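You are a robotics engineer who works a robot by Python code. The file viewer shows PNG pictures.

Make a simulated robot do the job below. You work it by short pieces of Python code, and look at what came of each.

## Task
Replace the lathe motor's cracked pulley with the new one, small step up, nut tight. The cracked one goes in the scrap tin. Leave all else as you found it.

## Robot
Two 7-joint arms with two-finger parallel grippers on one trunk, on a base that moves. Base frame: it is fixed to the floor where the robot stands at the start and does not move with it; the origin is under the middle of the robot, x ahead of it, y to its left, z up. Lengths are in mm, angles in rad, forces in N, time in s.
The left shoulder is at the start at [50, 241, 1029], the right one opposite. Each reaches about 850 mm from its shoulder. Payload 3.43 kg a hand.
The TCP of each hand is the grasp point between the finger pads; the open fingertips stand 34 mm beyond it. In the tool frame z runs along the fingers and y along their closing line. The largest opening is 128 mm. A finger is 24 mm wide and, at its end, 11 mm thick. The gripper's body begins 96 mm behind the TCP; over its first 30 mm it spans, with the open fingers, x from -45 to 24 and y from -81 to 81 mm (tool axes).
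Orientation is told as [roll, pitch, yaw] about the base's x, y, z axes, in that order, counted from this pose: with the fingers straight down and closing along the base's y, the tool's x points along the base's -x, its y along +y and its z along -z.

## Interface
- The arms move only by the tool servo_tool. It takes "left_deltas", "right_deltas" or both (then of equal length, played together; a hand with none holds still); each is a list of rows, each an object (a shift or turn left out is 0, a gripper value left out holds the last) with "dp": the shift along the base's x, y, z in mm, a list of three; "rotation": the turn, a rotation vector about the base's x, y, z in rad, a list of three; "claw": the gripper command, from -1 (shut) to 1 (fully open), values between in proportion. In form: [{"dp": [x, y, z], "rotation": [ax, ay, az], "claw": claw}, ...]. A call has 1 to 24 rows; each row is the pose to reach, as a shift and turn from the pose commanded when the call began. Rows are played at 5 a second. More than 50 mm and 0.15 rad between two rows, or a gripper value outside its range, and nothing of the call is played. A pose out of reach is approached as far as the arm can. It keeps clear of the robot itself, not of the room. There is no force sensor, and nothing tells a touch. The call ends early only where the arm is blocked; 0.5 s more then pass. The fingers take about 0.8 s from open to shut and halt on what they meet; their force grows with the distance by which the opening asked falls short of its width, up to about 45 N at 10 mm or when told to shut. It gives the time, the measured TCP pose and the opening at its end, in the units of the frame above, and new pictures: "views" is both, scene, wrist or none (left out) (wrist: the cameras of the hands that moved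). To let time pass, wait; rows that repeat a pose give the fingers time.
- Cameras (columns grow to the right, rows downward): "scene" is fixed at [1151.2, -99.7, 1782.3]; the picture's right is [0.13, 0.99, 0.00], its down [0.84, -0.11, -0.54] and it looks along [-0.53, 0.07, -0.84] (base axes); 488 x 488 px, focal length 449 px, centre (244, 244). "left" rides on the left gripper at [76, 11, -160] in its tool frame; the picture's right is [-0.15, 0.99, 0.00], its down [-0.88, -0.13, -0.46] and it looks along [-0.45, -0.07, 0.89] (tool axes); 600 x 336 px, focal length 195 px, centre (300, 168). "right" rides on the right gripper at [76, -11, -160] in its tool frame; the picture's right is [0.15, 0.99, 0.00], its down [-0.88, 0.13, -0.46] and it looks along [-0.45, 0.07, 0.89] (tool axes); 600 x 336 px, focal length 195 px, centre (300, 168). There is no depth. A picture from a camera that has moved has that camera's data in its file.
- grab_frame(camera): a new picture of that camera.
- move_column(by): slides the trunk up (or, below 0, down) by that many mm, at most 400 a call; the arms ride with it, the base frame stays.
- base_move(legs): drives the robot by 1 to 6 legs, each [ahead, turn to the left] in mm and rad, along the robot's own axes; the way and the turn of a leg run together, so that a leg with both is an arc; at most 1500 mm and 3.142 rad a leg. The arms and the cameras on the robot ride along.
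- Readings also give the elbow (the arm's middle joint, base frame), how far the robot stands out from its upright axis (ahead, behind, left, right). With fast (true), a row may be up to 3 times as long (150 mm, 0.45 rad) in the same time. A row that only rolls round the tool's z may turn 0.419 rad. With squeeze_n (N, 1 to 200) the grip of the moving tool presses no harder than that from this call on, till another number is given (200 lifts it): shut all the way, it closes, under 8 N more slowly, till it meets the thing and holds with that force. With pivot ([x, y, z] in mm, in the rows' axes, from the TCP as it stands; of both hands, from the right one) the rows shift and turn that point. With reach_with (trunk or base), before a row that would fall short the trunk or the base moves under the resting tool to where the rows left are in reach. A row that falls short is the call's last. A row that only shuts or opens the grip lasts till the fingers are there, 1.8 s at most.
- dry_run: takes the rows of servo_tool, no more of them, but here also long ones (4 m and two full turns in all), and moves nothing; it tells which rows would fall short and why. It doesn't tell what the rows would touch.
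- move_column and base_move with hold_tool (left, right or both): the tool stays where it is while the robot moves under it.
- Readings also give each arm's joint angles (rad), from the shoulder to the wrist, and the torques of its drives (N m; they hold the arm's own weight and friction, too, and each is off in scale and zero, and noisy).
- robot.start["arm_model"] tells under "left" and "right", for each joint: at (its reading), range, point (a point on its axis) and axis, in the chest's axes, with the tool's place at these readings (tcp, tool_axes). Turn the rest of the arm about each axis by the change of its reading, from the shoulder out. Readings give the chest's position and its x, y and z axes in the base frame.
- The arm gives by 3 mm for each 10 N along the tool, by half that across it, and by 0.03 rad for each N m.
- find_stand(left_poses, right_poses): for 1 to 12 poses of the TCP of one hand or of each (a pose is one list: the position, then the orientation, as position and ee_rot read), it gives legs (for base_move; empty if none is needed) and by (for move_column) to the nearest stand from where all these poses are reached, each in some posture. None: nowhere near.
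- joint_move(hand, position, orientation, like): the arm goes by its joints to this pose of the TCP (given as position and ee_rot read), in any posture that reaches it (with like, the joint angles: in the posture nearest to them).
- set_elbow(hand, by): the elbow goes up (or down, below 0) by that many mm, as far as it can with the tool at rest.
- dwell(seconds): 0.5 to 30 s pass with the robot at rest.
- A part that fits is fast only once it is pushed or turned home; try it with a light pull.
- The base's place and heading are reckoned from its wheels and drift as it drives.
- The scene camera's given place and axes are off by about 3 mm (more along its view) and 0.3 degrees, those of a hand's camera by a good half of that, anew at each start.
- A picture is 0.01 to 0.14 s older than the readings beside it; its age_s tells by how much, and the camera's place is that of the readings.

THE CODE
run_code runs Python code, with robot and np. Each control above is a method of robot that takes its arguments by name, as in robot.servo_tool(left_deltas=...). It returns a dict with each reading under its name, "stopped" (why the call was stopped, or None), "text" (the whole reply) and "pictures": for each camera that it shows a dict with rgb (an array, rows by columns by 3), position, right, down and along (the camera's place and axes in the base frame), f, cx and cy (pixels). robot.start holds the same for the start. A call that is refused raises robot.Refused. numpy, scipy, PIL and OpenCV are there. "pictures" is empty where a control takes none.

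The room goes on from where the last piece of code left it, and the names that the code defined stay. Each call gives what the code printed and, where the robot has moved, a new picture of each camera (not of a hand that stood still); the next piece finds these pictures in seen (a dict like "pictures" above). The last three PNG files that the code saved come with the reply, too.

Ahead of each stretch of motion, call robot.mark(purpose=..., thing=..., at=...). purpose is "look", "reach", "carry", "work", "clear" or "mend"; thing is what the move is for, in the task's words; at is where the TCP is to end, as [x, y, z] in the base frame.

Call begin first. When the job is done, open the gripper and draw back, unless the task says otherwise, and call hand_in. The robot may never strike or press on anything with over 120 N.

Request:
begin()

```text
The code runs in /workdir/runs/start0.
time_s: 0.0
left_position: [338.1, 157.7, 1214.0]
left_ee_rot: [-0.001, 0.002, -0.001]
left_grip_width: 128.1
left_joint angles: [2.834, 0.386, -2.086, 1.26, 2.635, -2.011, 0.806]
left_joint torques: [7.78, -1.1, 1.93, -5.11, -0.03, -0.06, -0.12]
left_elbow: [144.6, 343.3, 1305.8]
right_position: [336.5, -160.0, 1161.3]
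right_ee_rot: [-0.002, 0.001, -0.001]
right_grip_width: 128.2
right_joint angles: [2.562, 0.555, -1.691, 1.494, 2.423, -2.011, 1.087]
right_joint torques: [7.58, -0.8, 4.69, -2.91, 0.0, 0.01, -0.06]
right_elbow: [199.4, -388.1, 1257.4]
trunk travel left (down, up): [-200.0, 201.0]
robot x, y, heading: [3.5, -3.6, 0.003]
stands out: [386.0, 280.0, 416.0, 453.0]
chest position: [0.2, -0.3, 1029.6]
chest axes: [[1.0, 0.0, 0.0], [0.0, 1.0, 0.0], [0.0, 0.0, 1.0]]
at 0 s; pictures: scene, right, left
```

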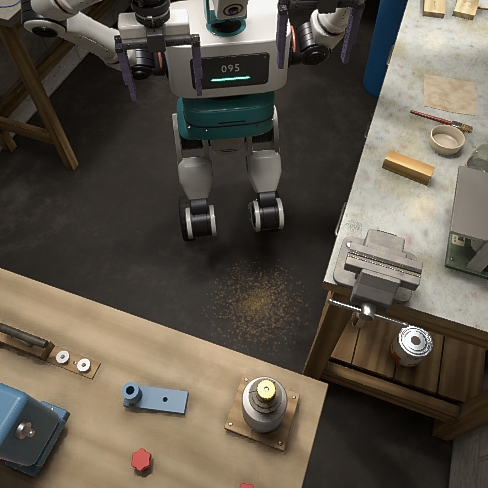

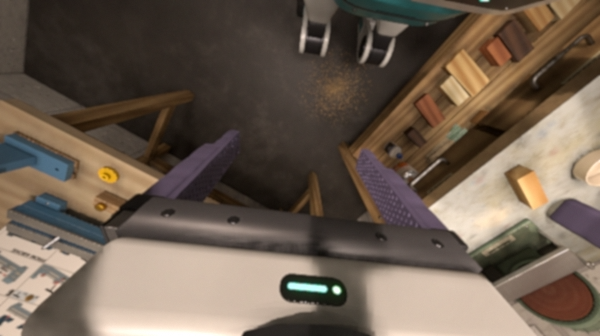

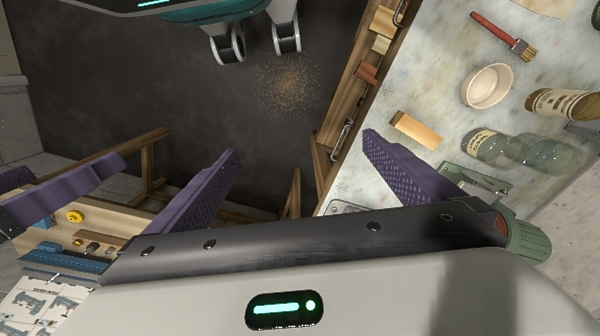

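```python
from PIL import Image
import numpy as np, json
print(robot.start.keys())
P=robot.start['pictures']
for k,v in P.items():
    print(k,{a:(b if a!='rgb' else b.shape) for a,b in v.items()})
def up(rgb,box=None,s=3,name='a.png'):
    im=Image.fromarray(np.asarray(rgb).astype('uint8'))
    if box: im=im.crop(box)
    im=im.resize((int(im.width*s),int(im.height*s)),Image.LANCZOS); im.save(name); return name
up(P['scene']['rgb'],None,2.5,'s_full.png')
up(P['scene']['rgb'],(0,290,340,488),4,'s_bench.png')
up(P['scene']['rgb'],(200,350,330,488),8,'s_motor.png')
print(robot.start['arm_model'])
```

```text
dict_keys(['stopped', 'text', 'time_s', 'left_position', 'left_ee_rot', 'left_grip_width', 'left_joint angles', 'left_joint torques', 'left_elbow', 'right_position', 'right_ee_rot', 'right_grip_width', 'right_joint angles', 'right_joint torques', 'right_elbow', 'trunk travel left (down, up)', 'robot x, y, heading', 'stands out', 'chest position', 'chest axes', 'pictures', 'arm_model'])
scene {'position': array([1151.2,  -99.7, 1782.3]), 'right': array([0.1304, 0.9915, 0.    ]), 'down': array([ 0.8373, -0.1101, -0.5356]), 'along': array([-0.531 ,  0.0698, -0.8445]), 'f': 448.7, 'cx': 244.0, 'cy': 244.0, 'age_s': 0.035, 'rgb': (488, 488, 3)}
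right {'position': array([ 260.8, -170. , 1323.5]), 'right': array([-0.1475,  0.989 , -0.0011]), 'down': array([0.8802, 0.1317, 0.4559]), 'along': array([ 0.4511,  0.0663, -0.8901]), 'f': 194.8, 'cx': 300.0, 'cy': 168.0, 'age_s': 0.032, 'rgb': (336, 600, 3)}
left {'position': array([ 262.1,  169.3, 1373.6]), 'right': array([ 0.1489,  0.9889, -0.0034]), 'down': array([ 0.8807, -0.1311,  0.4551]), 'along': array([ 0.4496, -0.0708, -0.8904]), 'f': 194.8, 'cx': 300.0, 'cy': 168.0, 'age_s': 0.026, 'rgb': (336, 600, 3)}
{'left': {'at': [2.83476, 0.38624, -2.08532, 1.25978, 2.63632, -2.0101, 0.80634], 'range': [[-1.15192, 2.96706], [-0.40143, 2.56563], [-2.56563, 2.56563], [0.03491, 2.51327], [-2.86234, 2.86234], [-2.00713, 2.00713], [-3.00197, 3.00197]], 'point': [[50.0, 176.8, 0.0], [50.0, 241.2, 0.0], [76.0, 276.2, 82.1], [148.1, 341.8, 277.0], [210.1, 291.3, 333.8], [337.9, 158.2, 420.7], [337.9, 158.1, 365.7]], 'axis': [[0.0, -1.0, 0.0], [-0.9533, 0.0, 0.3021], [-0.2798, -0.3767, -0.8831], [0.7738, 0.4559, -0.4397], [-0.6266, 0.6524, -0.4263], [-0.7219, -0.692, 0.002], [0.0007, 0.0022, 1.0]], 'slides': [False, False, False, False, False, False, False], 'tcp': [337.8, 157.7, 184.7], 'tool_axes': [[-1.0, 0.0002, 0.0007], [0.0002, 1.0, -0.0022], [-0.0007, -0.0022, -1.0]]}, 'right': {'at': [2.56232, 0.55501, -1.69053, 1.4947, 2.42252, -2.0101, 1.08699], 'range': [[-1.15192, 2.96706], [-0.40143, 2.56563], [-2.56563, 2.56563], [0.03491, 2.51327], [-2.86234, 2.86234], [-2.00713, 2.00713], [-3.00197, 3.00197]], 'point': [[50.0, -176.7, 0.0], [50.0, -241.1, 0.0], [93.3, -290.2, 66.1], [202.0, -387.6, 227.9], [251.0, -322.5, 282.4], [336.9, -159.0, 369.2], [336.8, -159.0, 314.2]], 'axis': [[0.0, -1.0, 0.0], [0.8368, 0.0, -0.5474], [0.4653, -0.5269, 0.7113], [-0.7964, 0.1016, 0.5962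], [0.4207, 0.8013, 0.4253], [0.8855, -0.4647, -0.0002], [-0.0001, 0.0002, -1.0]], 'slides': [False, False, False, False, False, False, False], 'tcp': [336.8, -159.0, 133.2], 'tool_axes': [[-1.0, -0.0006, 0.0001], [-0.0006, 1.0, 0.0002], [-0.0001, 0.0002, -1.0]]}}
at 0 s; pictures: s_full.png, s_bench.png, s_motor.png
```

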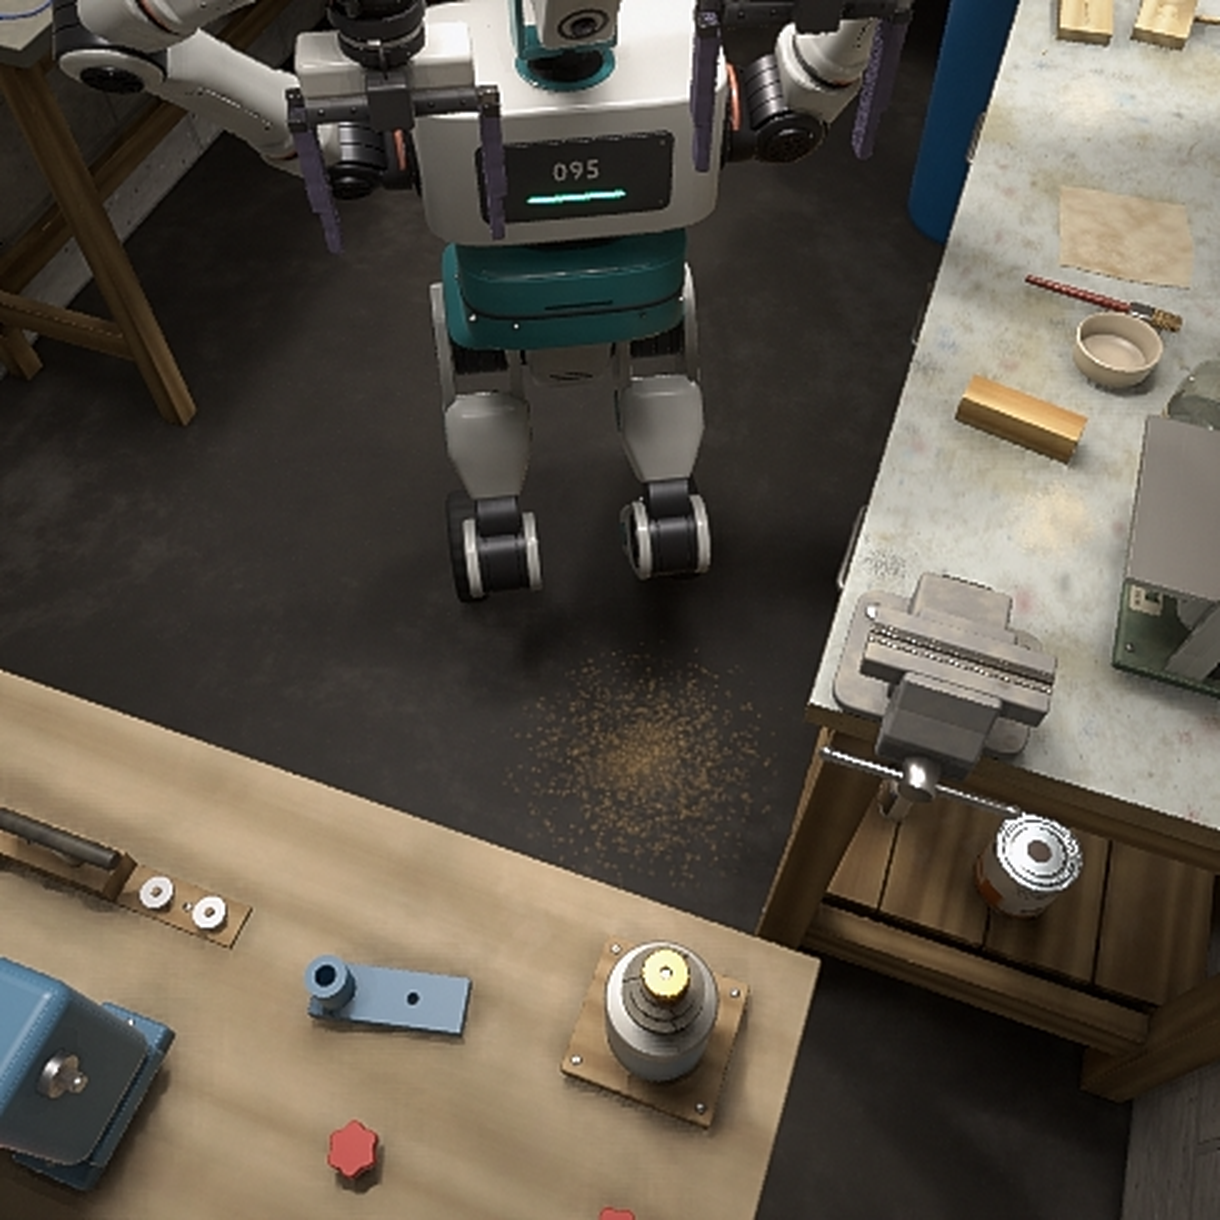

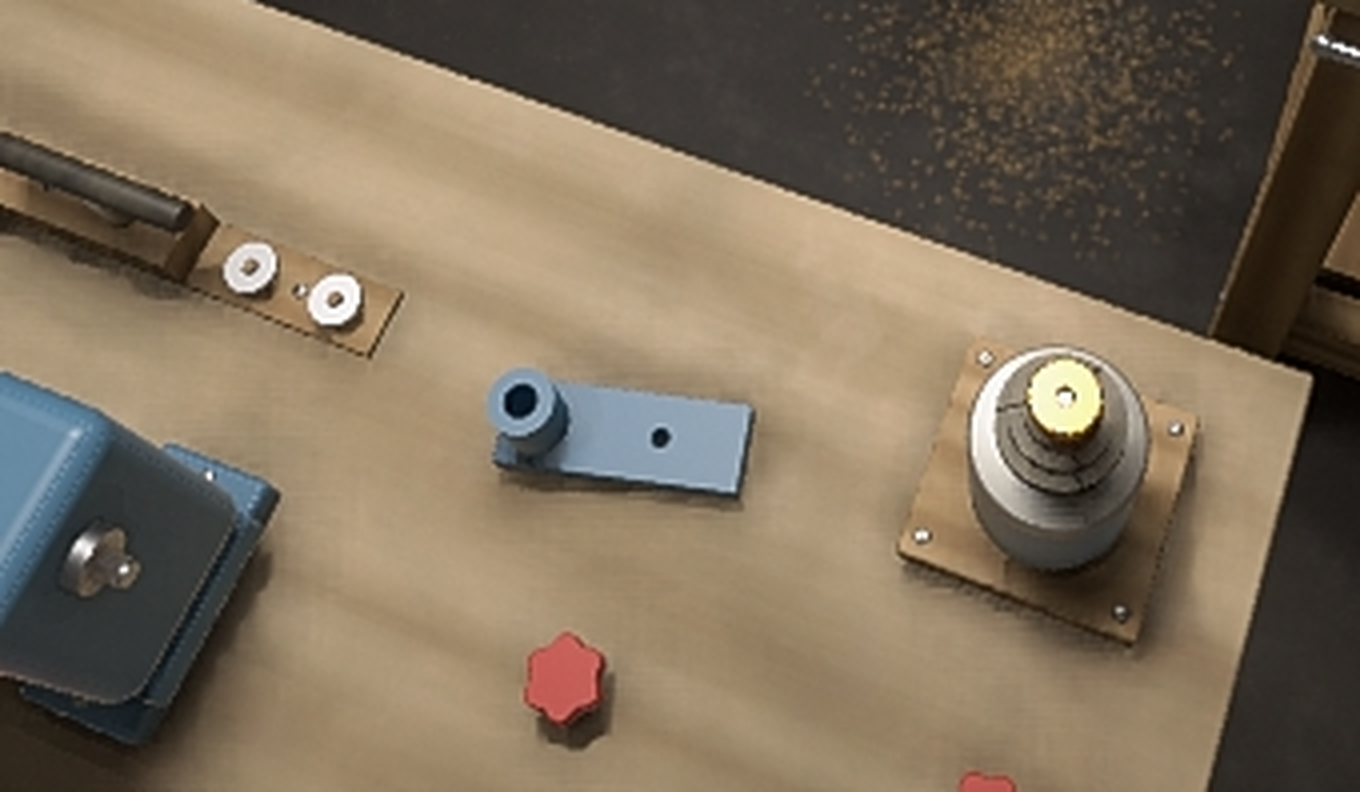

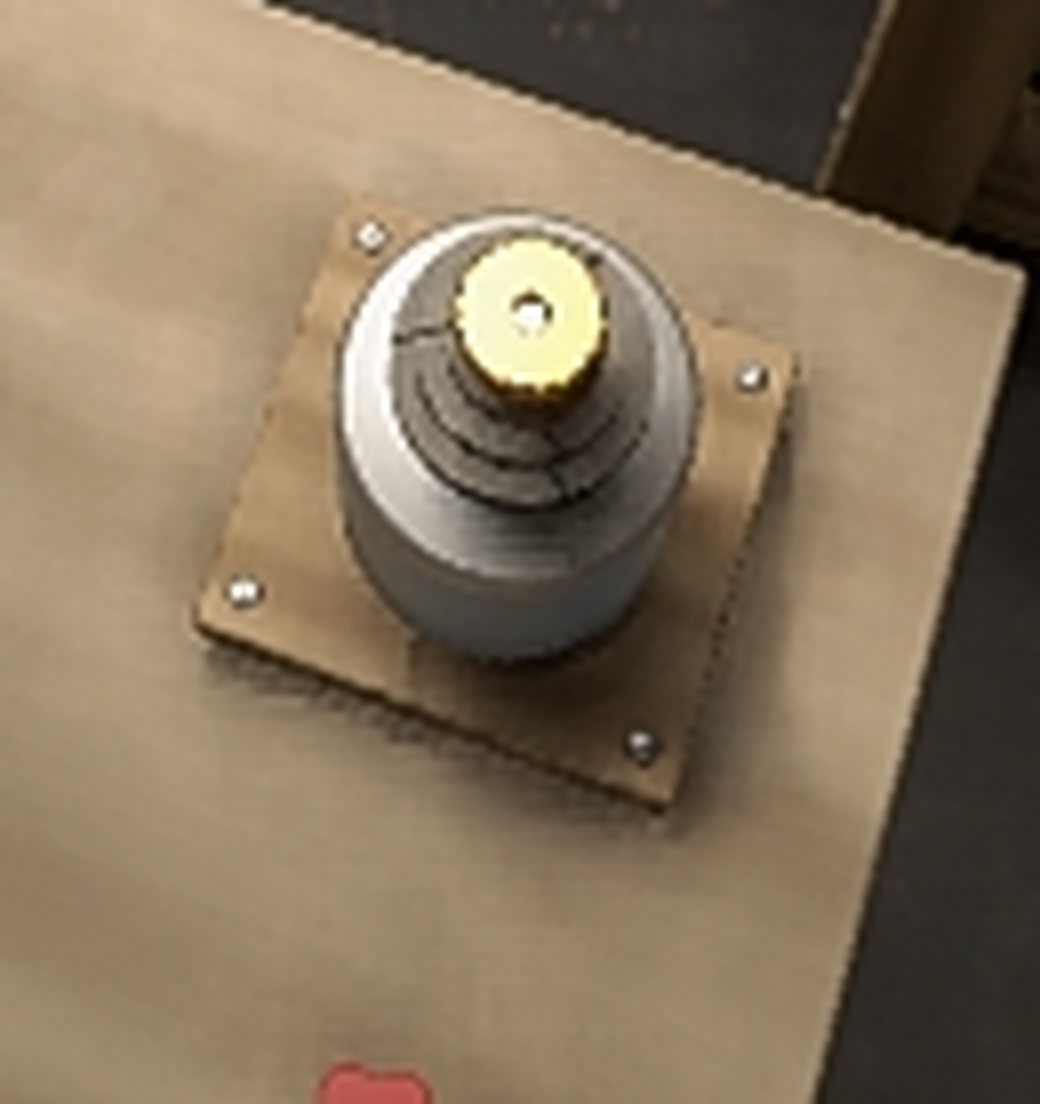

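```python
up(P['right']['rgb'],None,2.6,'r.png')
up(P['left']['rgb'],None,2.6,'l.png')
up(P['scene']['rgb'],(320,200,488,420),5.5,'s_side.png')
```

```text
at 0 s; pictures: r.png, l.png, s_side.png
```

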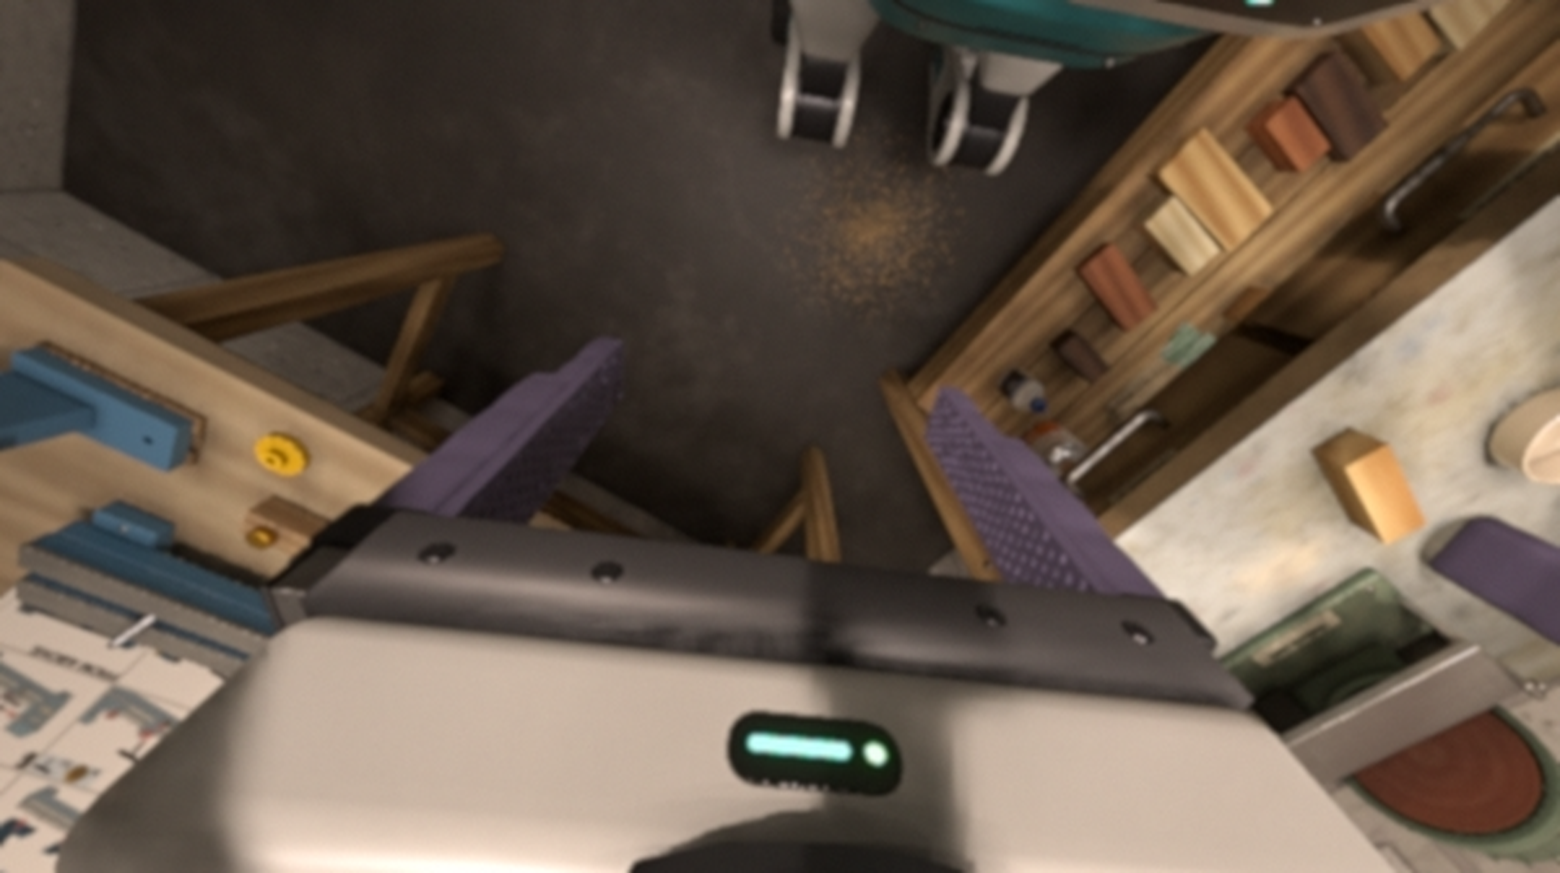

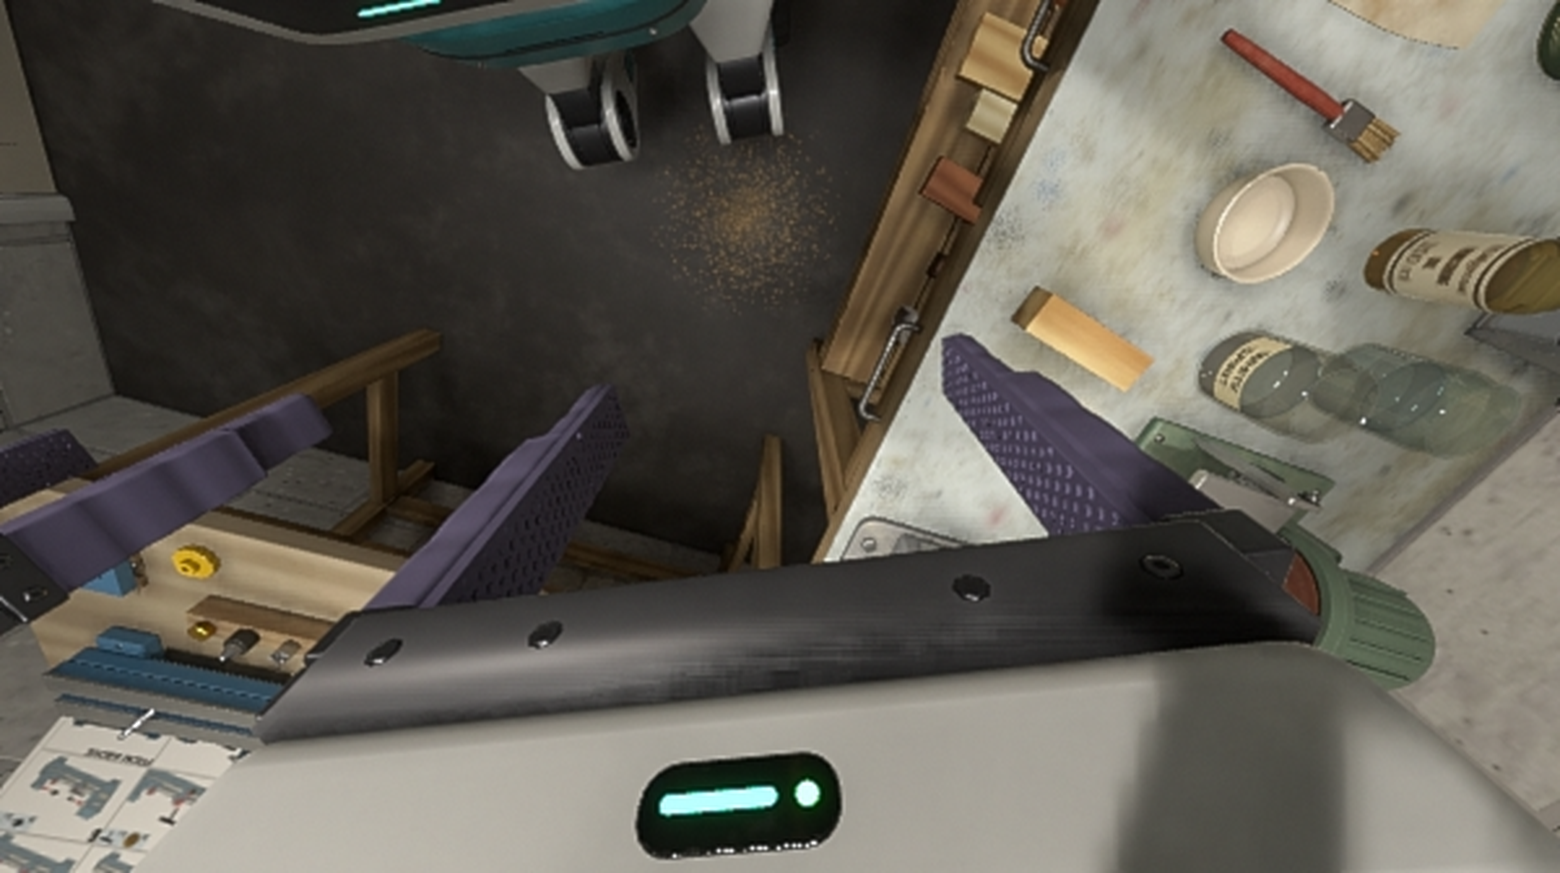

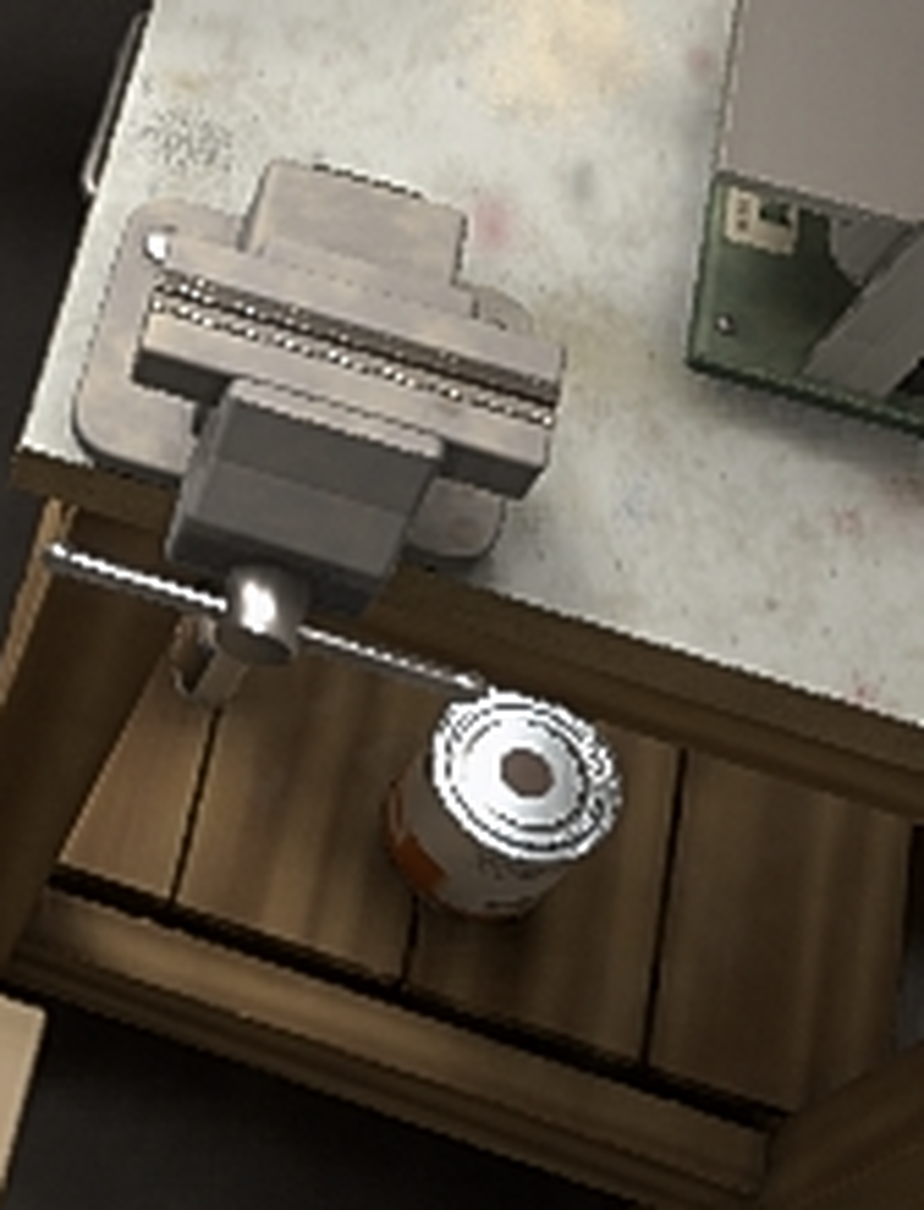

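```python
def ray(c,u,v):
    d=np.array(c['along'])+np.array(c['right'])*(u-c['cx'])/c['f']+np.array(c['down'])*(v-c['cy'])/c['f']
    return np.array(c['position'],float),d/np.linalg.norm(d)
def onz(c,u,v,z):
    o,d=ray(c,u,v); return o+d*(z-o[2])/d[2]
def proj(c,p):
    q=np.array(p,float)-np.array(c['position']); z=q@c['along']
    return np.array([c['cx']+c['f']*(q@c['right'])/z, c['cy']+c['f']*(q@c['down'])/z])
def tri(*rs):
    A=np.zeros((3,3));b=np.zeros(3)
    for o,d in rs:
        M=np.eye(3)-np.outer(d,d);A+=M;b+=M@o
    p=np.linalg.solve(A,b)
    return p,[float(np.linalg.norm(np.cross(p-o,d))) for o,d in rs]
np.set_printoptions(precision=1,suppress=True,linewidth=160)
S,R_,L_=P['scene'],P['right'],P['left']
print('yellow',tri(ray(R_,281/2.6,455/2.6),ray(L_,195/2.6,561/2.6)))
print('brass',tri(ray(R_,261/2.6,537/2.6),ray(L_,202/2.6,631/2.6)))
print('block',tri(ray(S,1020/2.5,410/2.5),ray(L_,1090/2.6,345/2.6)))
for z in (750,800,850,900):
    print(z,'edge',onz(S,0,268,z),onz(S,328,384,z),'R',onz(R_,0,262/2.6,z),onz(R_,410/2.6,467/2.6,z))
    print('  motor base',onz(S,262,413,z+10),'knob',onz(S,141,460,z+20),'far',onz(S,303,488,z))
```

```text
yellow (array([ 580.8, -631.8,  876.2]), [1.5893647018624002, 1.5893647018625654])
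brass (array([ 668.3, -653.3,  904.7]), [0.2989715878052372, 0.2989715878054396])
block (array([433.1, 416.6, 934. ]), [3.8710881746829178, 3.8710881746828254])
750 edge [ 492.5 -661.6  750. ] [900.8 125.9 750. ] R [ 466.2 -993.9  750. ] [ 667.5 -601.3  750. ]
  motor base [945.6 -33.2 760. ] knob [1006.2 -293.3  770. ] far [1098.    27.8  750. ]
800 edge [ 524.4 -634.4  800. ] [913. 115. 800.] R [ 448.3 -922.   800. ] [ 632.  -563.7  800. ]
  motor base [955.7 -36.4 810. ] knob [1013.4 -283.7  820. ] far [1100.6   21.6  800. ]
850 edge [ 556.3 -607.2  850. ] [925.1 104.  850. ] R [ 430.4 -850.2  850. ] [ 596.6 -526.1  850. ]
  motor base [965.7 -39.7 860. ] knob [1020.5 -274.2  870. ] far [1103.2   15.5  850. ]
900 edge [ 588.2 -579.9  900. ] [937.2  93.1 900. ] R [ 412.5 -778.4  900. ] [ 561.1 -488.5  900. ]
  motor base [975.8 -42.9 910. ] knob [1027.7 -264.6  920. ] far [1105.7    9.3  900. ]
at 0 s; pictures: none, as the robot has not moved
```

```python
up(P['right']['rgb'],(0,90,180,260),7,'r.png')
up(P['left']['rgb'],(0,180,160,300),8,'l.png')
for z in (880,900,920):
    print(z,'side corner',onz(S,323,284,z),'far',onz(S,408,0,z), 'end edge',onz(S,488,330,z))
    print('  L edge',onz(L_,1100/2.6,0,z),onz(L_,830/2.6,560/2.6,z))
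print('vice handle',onz(S,329,300,900),onz(S,329,300,950))
print('floor',[onz(S,*p,0) for p in [(73,168),(197,235),(268,230),(366,92)]])
print('legs R',[onz(R_,p[0]/2.6,p[1]/2.6,0) for p in [(500,250),(815,452),(890,375),(65,190)]])
print('legs L',[onz(L_,p[0]/2.6,p[1]/2.6,0) for p in [(437,340),(772,438),(815,345),(115,395)]])
```

```text
880 side corner [712.9 137.5 880. ] far [-379.7  702.8  880. ] end edge [865.8 460.3 880. ]
  L edge [179.2 425.5 880. ] [691.5 166.1 880. ]
900 side corner [722.6 132.2 900. ] far [-345.7  685.   900. ] end edge [872.1 447.9 900. ]
  L edge [182.5 415.1 900. ] [674.1 166.2 900. ]
920 side corner [732.3 127.  920. ] far [-311.8  667.2  920. ] end edge [878.4 435.5 920. ]
  L edge [185.9 404.8 920. ] [656.7 166.4 920. ]
vice handle [762.2 136.4 900. ] [784.3 123.  950. ]
floor [array([-557.2, -784. ,    0. ]), array([ -49. , -167.8,    0. ]), array([-33.3, 172.2,   0. ]), array([-943.2,  912.8,   -0. ])]
legs R [array([ 521.1, -832. ,    0. ]), array([966.5,  39.3,   0. ]), array([696.8, 200.8,   0. ]), array([  535.4, -1831.1,     0. ])]
legs L [array([ 516.3, -838.6,    0. ]), array([956.2,  35.3,   0. ]), array([685.9, 199.4,   0. ]), array([  531.9, -1851.2,     0. ])]
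at 0 s; pictures: r.png, l.png
```

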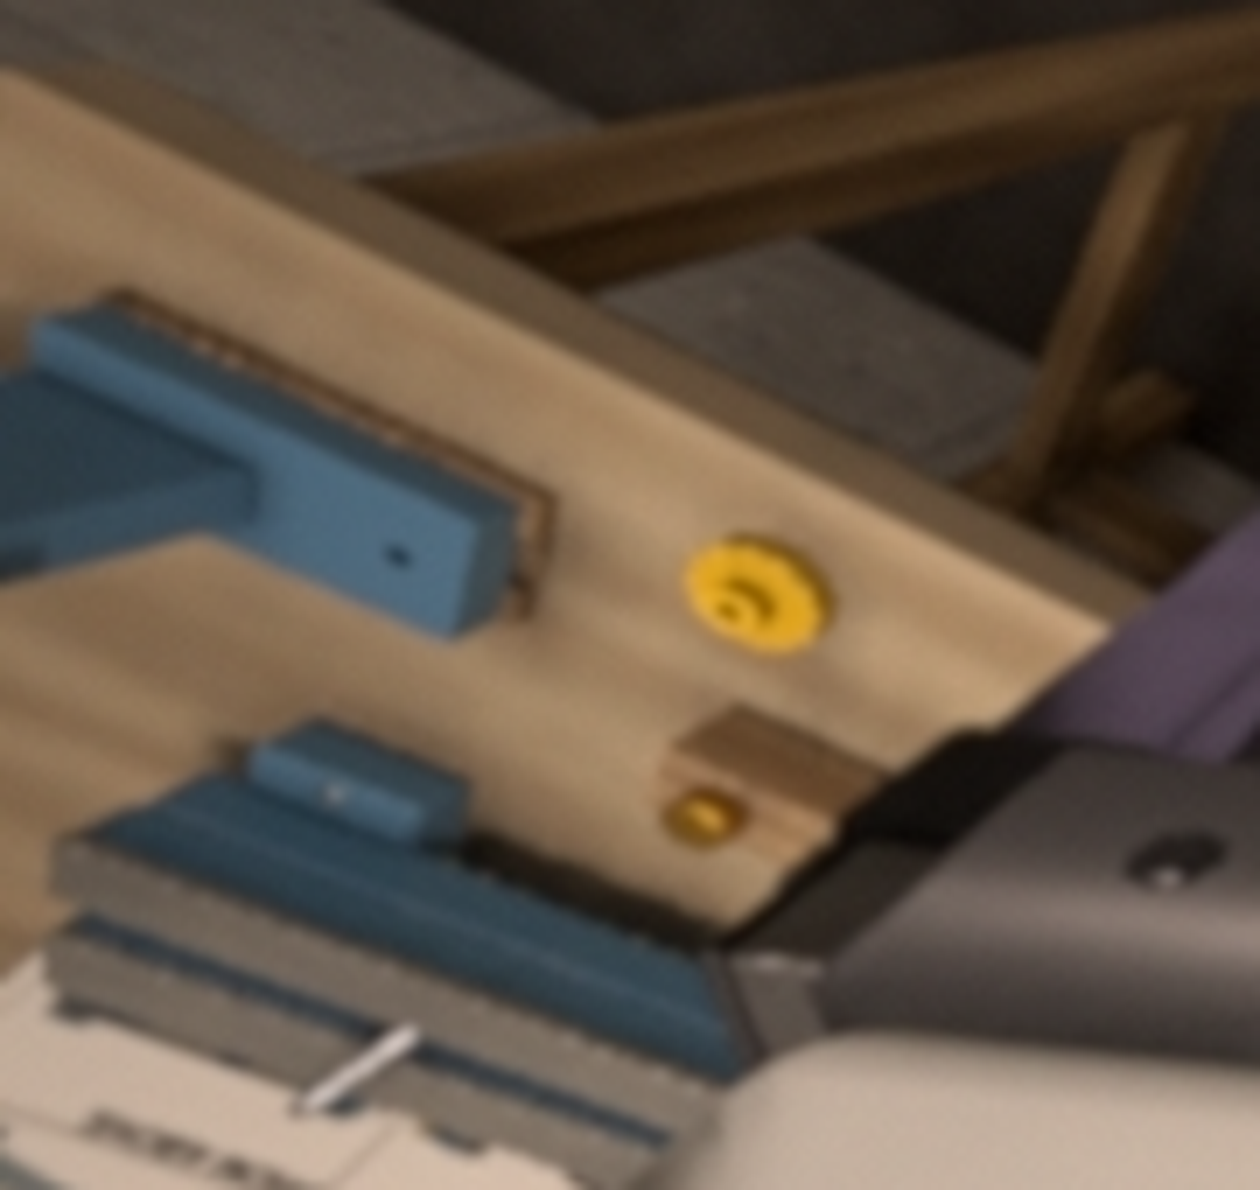

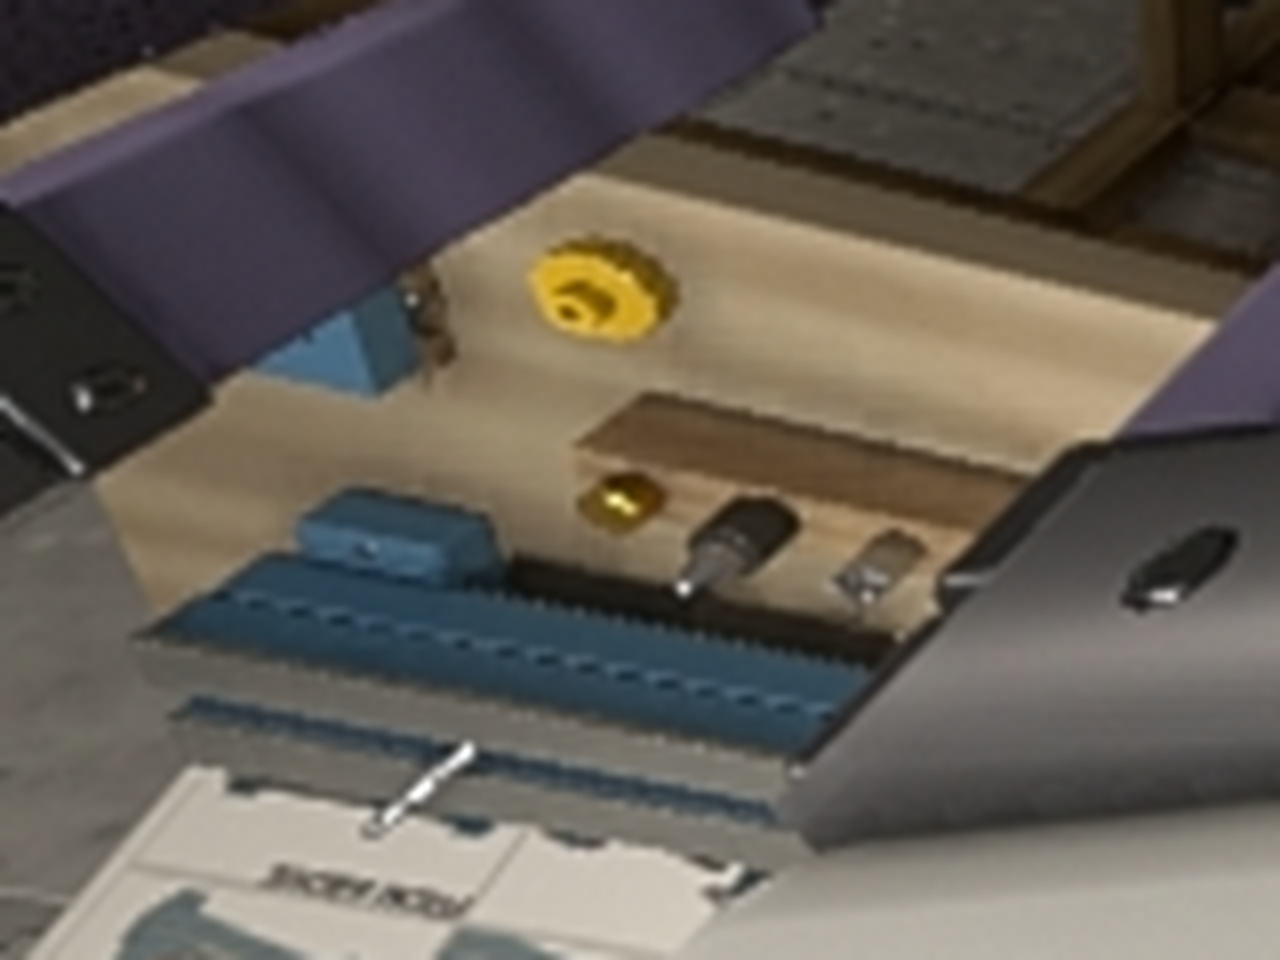

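```python
from scipy.spatial.transform import Rotation as Rot
from scipy.optimize import least_squares
AM=robot.start['arm_model']
def fk(side,q):
    m=AM[side]; R=np.eye(3); t=np.zeros(3); pts=[]
    for i in range(7):
        p=np.array(m['point'][i]); a=np.array(m['axis'][i]); a=a/np.linalg.norm(a)
        pts.append(R@p+t)
        Ri=Rot.from_rotvec(a*(q[i]-m['at'][i])).as_matrix()
        t=R@(p-Ri@p)+t; R=R@Ri
    return R@np.array(m['tcp'])+t, R@np.array(m['tool_axes']).T, pts
R0=np.array([[-1,0,0],[0,1,0],[0,0,-1.]])
def rpy2R(r): return Rot.from_euler('xyz',r).as_matrix()@R0
def R2rpy(R): return Rot.from_matrix(R@R0.T).as_euler('xyz')
def ik(side,p,R,q0):
    m=AM[side]; lo,hi=np.array(m['range']).T
    q0=np.clip(q0,lo+1e-3,hi-1e-3)
    def f(q):
        pp,RR,_=fk(side,q)
        return np.r_[pp-p,300*Rot.from_matrix(RR@R.T).as_rotvec(),1.0*(q-q0)]
    s=least_squares(f,q0,bounds=(lo,hi))
    return s.x,np.linalg.norm(s.fun[:6])
print('screen bar',tri(ray(S,230,78),ray(L_,398/2.6,6/2.6)))
print('hip screw L',tri(ray(S,472/2.5,315/2.5),ray(L_,405/2.6,42/2.6)))
print('wheel R',tri(ray(S,500/2.5,570/2.5),ray(L_,595/2.6,140/2.6)),'wheel L',tri(ray(S,672/2.5,548/2.5),ray(L_,745/2.6,115/2.6)))
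for z in (500,600,700,750): print(z,onz(S,182,138,z),onz(S,277,134,z), onz(S,178,175,z-300),onz(S,281,170,z-300))
for z in (900,950,1000): print(z,onz(S,172,95,z),onz(S,287,88,z))
for z in (990,1010,1030): print('nut',onz(S,200+530/8,350+312/8,z))
for z in (870,880): print('plate',[onz(S,200+p[0]/8,350+p[1]/8,z) for p in [(370,236),(750,378),(640,743),(243,592)]])
```

```text
screen bar (array([ 156.6,  -12.5, 1029.3]), [8.752572783391885, 8.752572783391894])
hip screw L (array([ 112.6, -133.1,  832.5]), [2.7826445899097347, 2.7826445899097854])
wheel R (array([ 156.3, -142.3,  352.7]), [2.1968450780398356, 2.196845078039825]) wheel L (array([160.5, 124.4, 367.7]), [2.9245583937271893, 2.9245583937271813])
500 [-182.6 -173.3  500. ] [-155.3  205.4  500. ] [-258.4 -222.4  200. ] [-226.4  255.4  200. ]
600 [ -78.6 -167.5  600. ] [-53.4 181.6 600. ] [-169.3 -214.7  300. ] [-139.3  233.   300. ]
700 [  25.4 -161.8  700. ] [ 48.4 157.8 700. ] [ -80.2 -206.9  400. ] [-52.3 210.5 400. ]
750 [  77.4 -158.9  750. ] [ 99.4 145.9 750. ] [ -35.7 -203.   450. ] [ -8.7 199.3 450. ]
900 [  52.7 -169.5  900. ] [ 66.1 172.5 900. ]
950 [ 115.  -165.5  950. ] [127.6 157.1 950. ]
1000 [ 177.2 -161.6 1000. ] [ 189.1  141.7 1000. ]
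nut [953.5 -34.8 990. ]
nut [ 958.5  -36.4 1010. ]
nut [ 963.5  -38.1 1030. ]
plate [array([899.6, -62.1, 870. ]), array([946.5,  26.5, 870. ]), array([1025.2,  -14.9,  870. ]), array([ 979.8, -103.6,  870. ])]
plate [array([902.4, -62.5, 880. ]), array([948.7,  25.1, 880. ]), array([1026.6,  -15.8,  880. ]), array([ 981.6, -103.5,  880. ])]
at 0 s; pictures: none, as the robot has not moved
```

```python
def show(r):
    for k in ['stopped','time_s','left_position','left_ee_rot','left_grip_width','right_position','right_ee_rot','right_grip_width','left_joint angles','right_joint angles','left_elbow','right_elbow','robot x, y, heading','chest position']:
        if k in r: print(k,':',r[k])
robot.mark(purpose='reach',thing="lathe motor's nut",at=[830,-10,1364])
r=robot.move_column(by=150)
print(r['stopped'])
r=robot.base_move(legs=[[238,-0.3],[235,0.1]])
show(r); print(r['stands out'])
last=r
```

```text
None
stopped : None
time_s : 6.0
left_position : [837.7, -11.6, 1363.7]
left_ee_rot : [-0.003, 0.001, -0.205]
left_grip_width : 128.1
right_position : [771.4, -321.1, 1312.6]
right_ee_rot : [0.001, 0.0, -0.205]
right_grip_width : 128.2
left_joint angles : [2.834, 0.382, -2.086, 1.251, 2.637, -2.014, 0.803]
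right_joint angles : [2.564, 0.552, -1.689, 1.485, 2.423, -2.014, 1.084]
left_elbow : [692.4, 204.7, 1455.0]
right_elbow : [592.1, -514.9, 1407.3]
robot x, y, heading : [474.2, -100.2, -0.203]
chest position : [474.6, -97.5, 1178.0]
[386.0, 280.0, 415.0, 452.0]
at 6 s; pictures: scene, right, left
```

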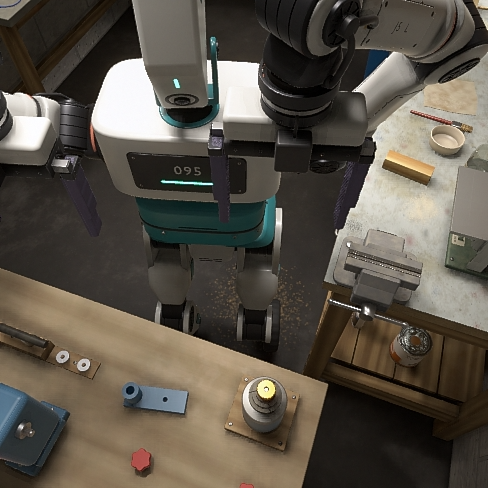

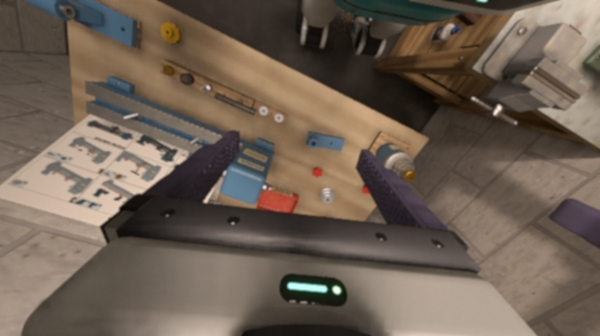

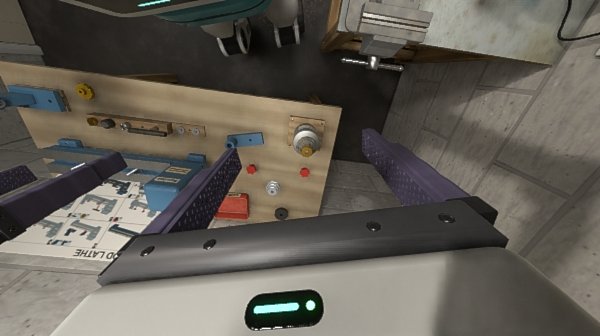

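```python
V1={k:v for k,v in seen.items()}
up(V1['left']['rgb'],(200,100,350,230),8,'l.png')
up(V1['right']['rgb'],(230,115,430,230),7,'r.png')
```

```text
at 6 s; pictures: l.png, r.png
```

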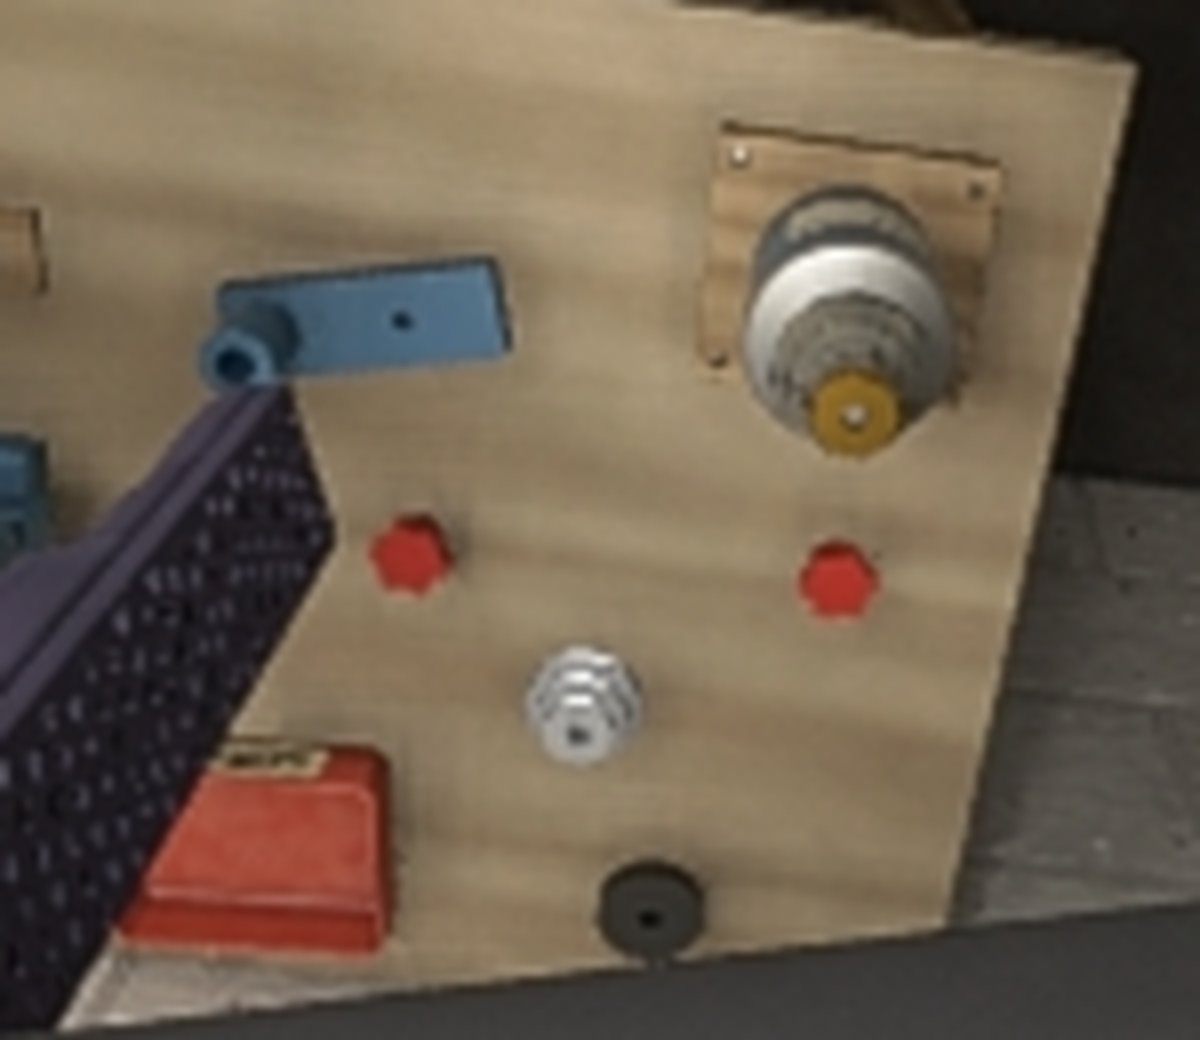

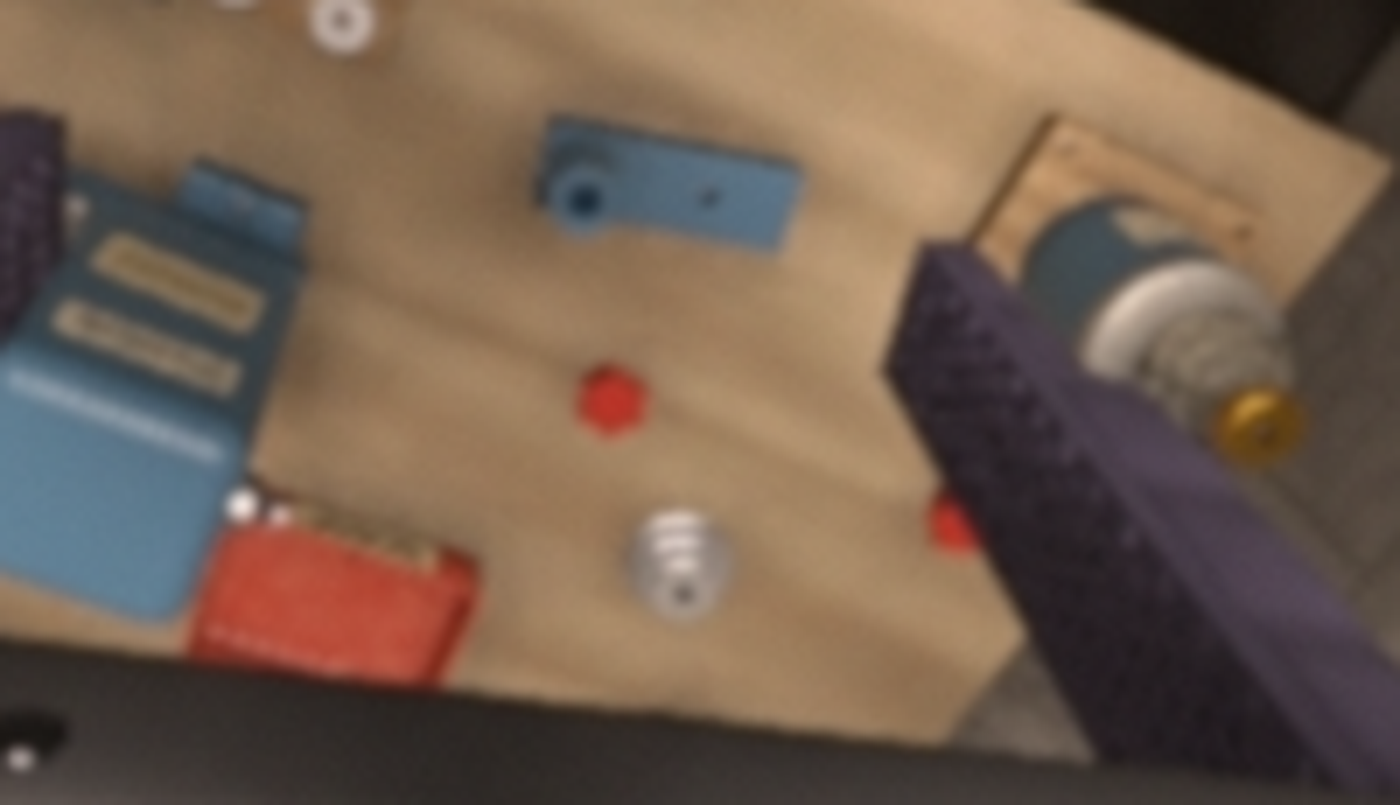

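```python
L1,R1,S1=V1['left'],V1['right'],V1['scene']
def l1(u,v): return ray(L1,200+u/8,100+v/8)
def r1(u,v): return ray(R1,230+u/7,115+v/7)
print('nut LR',tri(l1(855,413),r1(1262,428)),'L S',tri(l1(855,413),ray(S,200+530/8,350+312/8)))
print('new top',tri(l1(579,734),r1(683,594)))
print('knob',tri(l1(411,556),r1(611,402)), tri(l1(411,556),ray(S,141.2,459.5)))
print('banjo hole',tri(l1(402,320),r1(710,198)), tri(l1(402,320),ray(S,660/4,290+437/4)))
print('corner',tri(l1(1137,65),r1(1392,160)), tri(l1(1137,65),ray(S,1311/4,290+378/4)))
print('screw',tri(l1(740,154),r1(1068,148)), tri(l1(740,154),ray(S,200+370/8,350+236/8)))
print('screw2',tri(l1(976,189),r1(1243,234)), tri(l1(976,189),ray(S,200+750/8,350+378/8)))
print('tin corner',tri(l1(372,792),r1(468,598)))
for z in (870,900,910):
    print(z,[onz(L1,200+u/8,100+v/8,z) for u,v in [(385,750),(372,792),(378,950),(120,938),(651,912),(838,580)]])
    print(z,[onz(R1,230+u/7,115+v/7,z) for u,v in [(468,598),(225,530),(190,650)]])
```

```text
nut LR (array([ 965.8,  -40.3, 1022.4]), [1.9120933250127754, 1.9120933250130754]) L S (array([ 962.4,  -38.5, 1026.5]), [0.8038390087829835, 0.8038390087828937])
new top (array([1136.5, -240.6,  880. ]), [2.194714417884408, 2.1947144178845814])
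knob (array([1020.9, -276.4,  874.1]), [2.3359249052941276, 2.3359249052939055]) (array([1019.5, -274.6,  872.7]), [1.4134535988600367, 1.4134535988602501])
banjo hole (array([ 916.1, -228.3,  872.3]), [2.900349626816607, 2.900349626816536]) (array([ 915.3, -228.2,  865.7]), [1.486784323392046, 1.486784323391933])
corner (array([929.3, 106.1, 838.4]), [2.082652306772609, 2.0826523067725886]) (array([925.2, 104.8, 846.3]), [0.6812130473411288, 0.681213047341124])
screw (array([901.6, -63.8, 868.7]), [3.9576631139471496, 3.9576631139472758]) (array([898.4, -62.4, 866.2]), [0.550965382788554, 0.5509653827885175])
screw2 (array([949.7,  24.8, 868.2]), [3.5495011725067003, 3.5495011725063628]) (array([946.1,  26.2, 868.8]), [0.5286798425476056, 0.5286798425476577])
tin corner (array([1134.7, -355.3,  876.6]), [2.466569468927504, 2.4665694689278066])
870 [array([1114.8, -339.5,  870. ]), array([1135.7, -357.6,  870. ]), array([1230.7, -403.1,  870. ]), array([1175. , -530.3,  870. ]), array([1257.6, -253.7,  870. ]), array([1102. ,  -91.9,  870. ])]
870 [array([1142.6, -356.5,  870. ]), array([1091., -482.,  870.]), array([1169.1, -513.2,  870. ])]
900 [array([1098.8, -323.3,  900. ]), array([1118.8, -340.6,  900. ]), array([1209.4, -384. ,  900. ]), array([1156.2, -505.3,  900. ]), array([1235. , -241.4,  900. ]), array([1086.6,  -87.1,  900. ])]
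900 [array([1120.3, -354.6,  900. ]), array([1071.3, -473.9,  900. ]), array([1145.6, -503.5,  900. ])]
910 [array([1093.5, -317.9,  910. ]), array([1113.1, -334.9,  910. ]), array([1202.2, -377.6,  910. ]), array([1149.9, -497. ,  910. ]), array([1227.5, -237.3,  910. ]), array([1081.4,  -85.5,  910. ])]
910 [array([1112.9, -353.9,  910. ]), array([1064.8, -471.1,  910. ]), array([1137.7, -500.2,  910. ])]
at 6 s; pictures: none, as the robot has not moved
```

```python
robot.mark(purpose='reach',thing="lathe motor's nut",at=[931,-31,1364])
r=robot.base_move(legs=[[95,0.0]])
show(r)
last=r
```

```text
stopped : None
time_s : 7.7
left_position : [930.8, -32.6, 1363.3]
left_ee_rot : [0.0, 0.001, -0.21]
left_grip_width : 128.1
right_position : [864.1, -342.6, 1311.9]
right_ee_rot : [0.001, 0.0, -0.207]
right_grip_width : 128.2
left_joint angles : [2.834, 0.382, -2.086, 1.251, 2.637, -2.014, 0.803]
right_joint angles : [2.564, 0.55, -1.689, 1.485, 2.423, -2.014, 1.084]
left_elbow : [786.2, 186.3, 1455.2]
right_elbow : [685.7, -538.1, 1405.4]
robot x, y, heading : [570.1, -116.0, -0.208]
chest position : [568.6, -116.6, 1177.3]
at 8 s; pictures: scene, right, left
```

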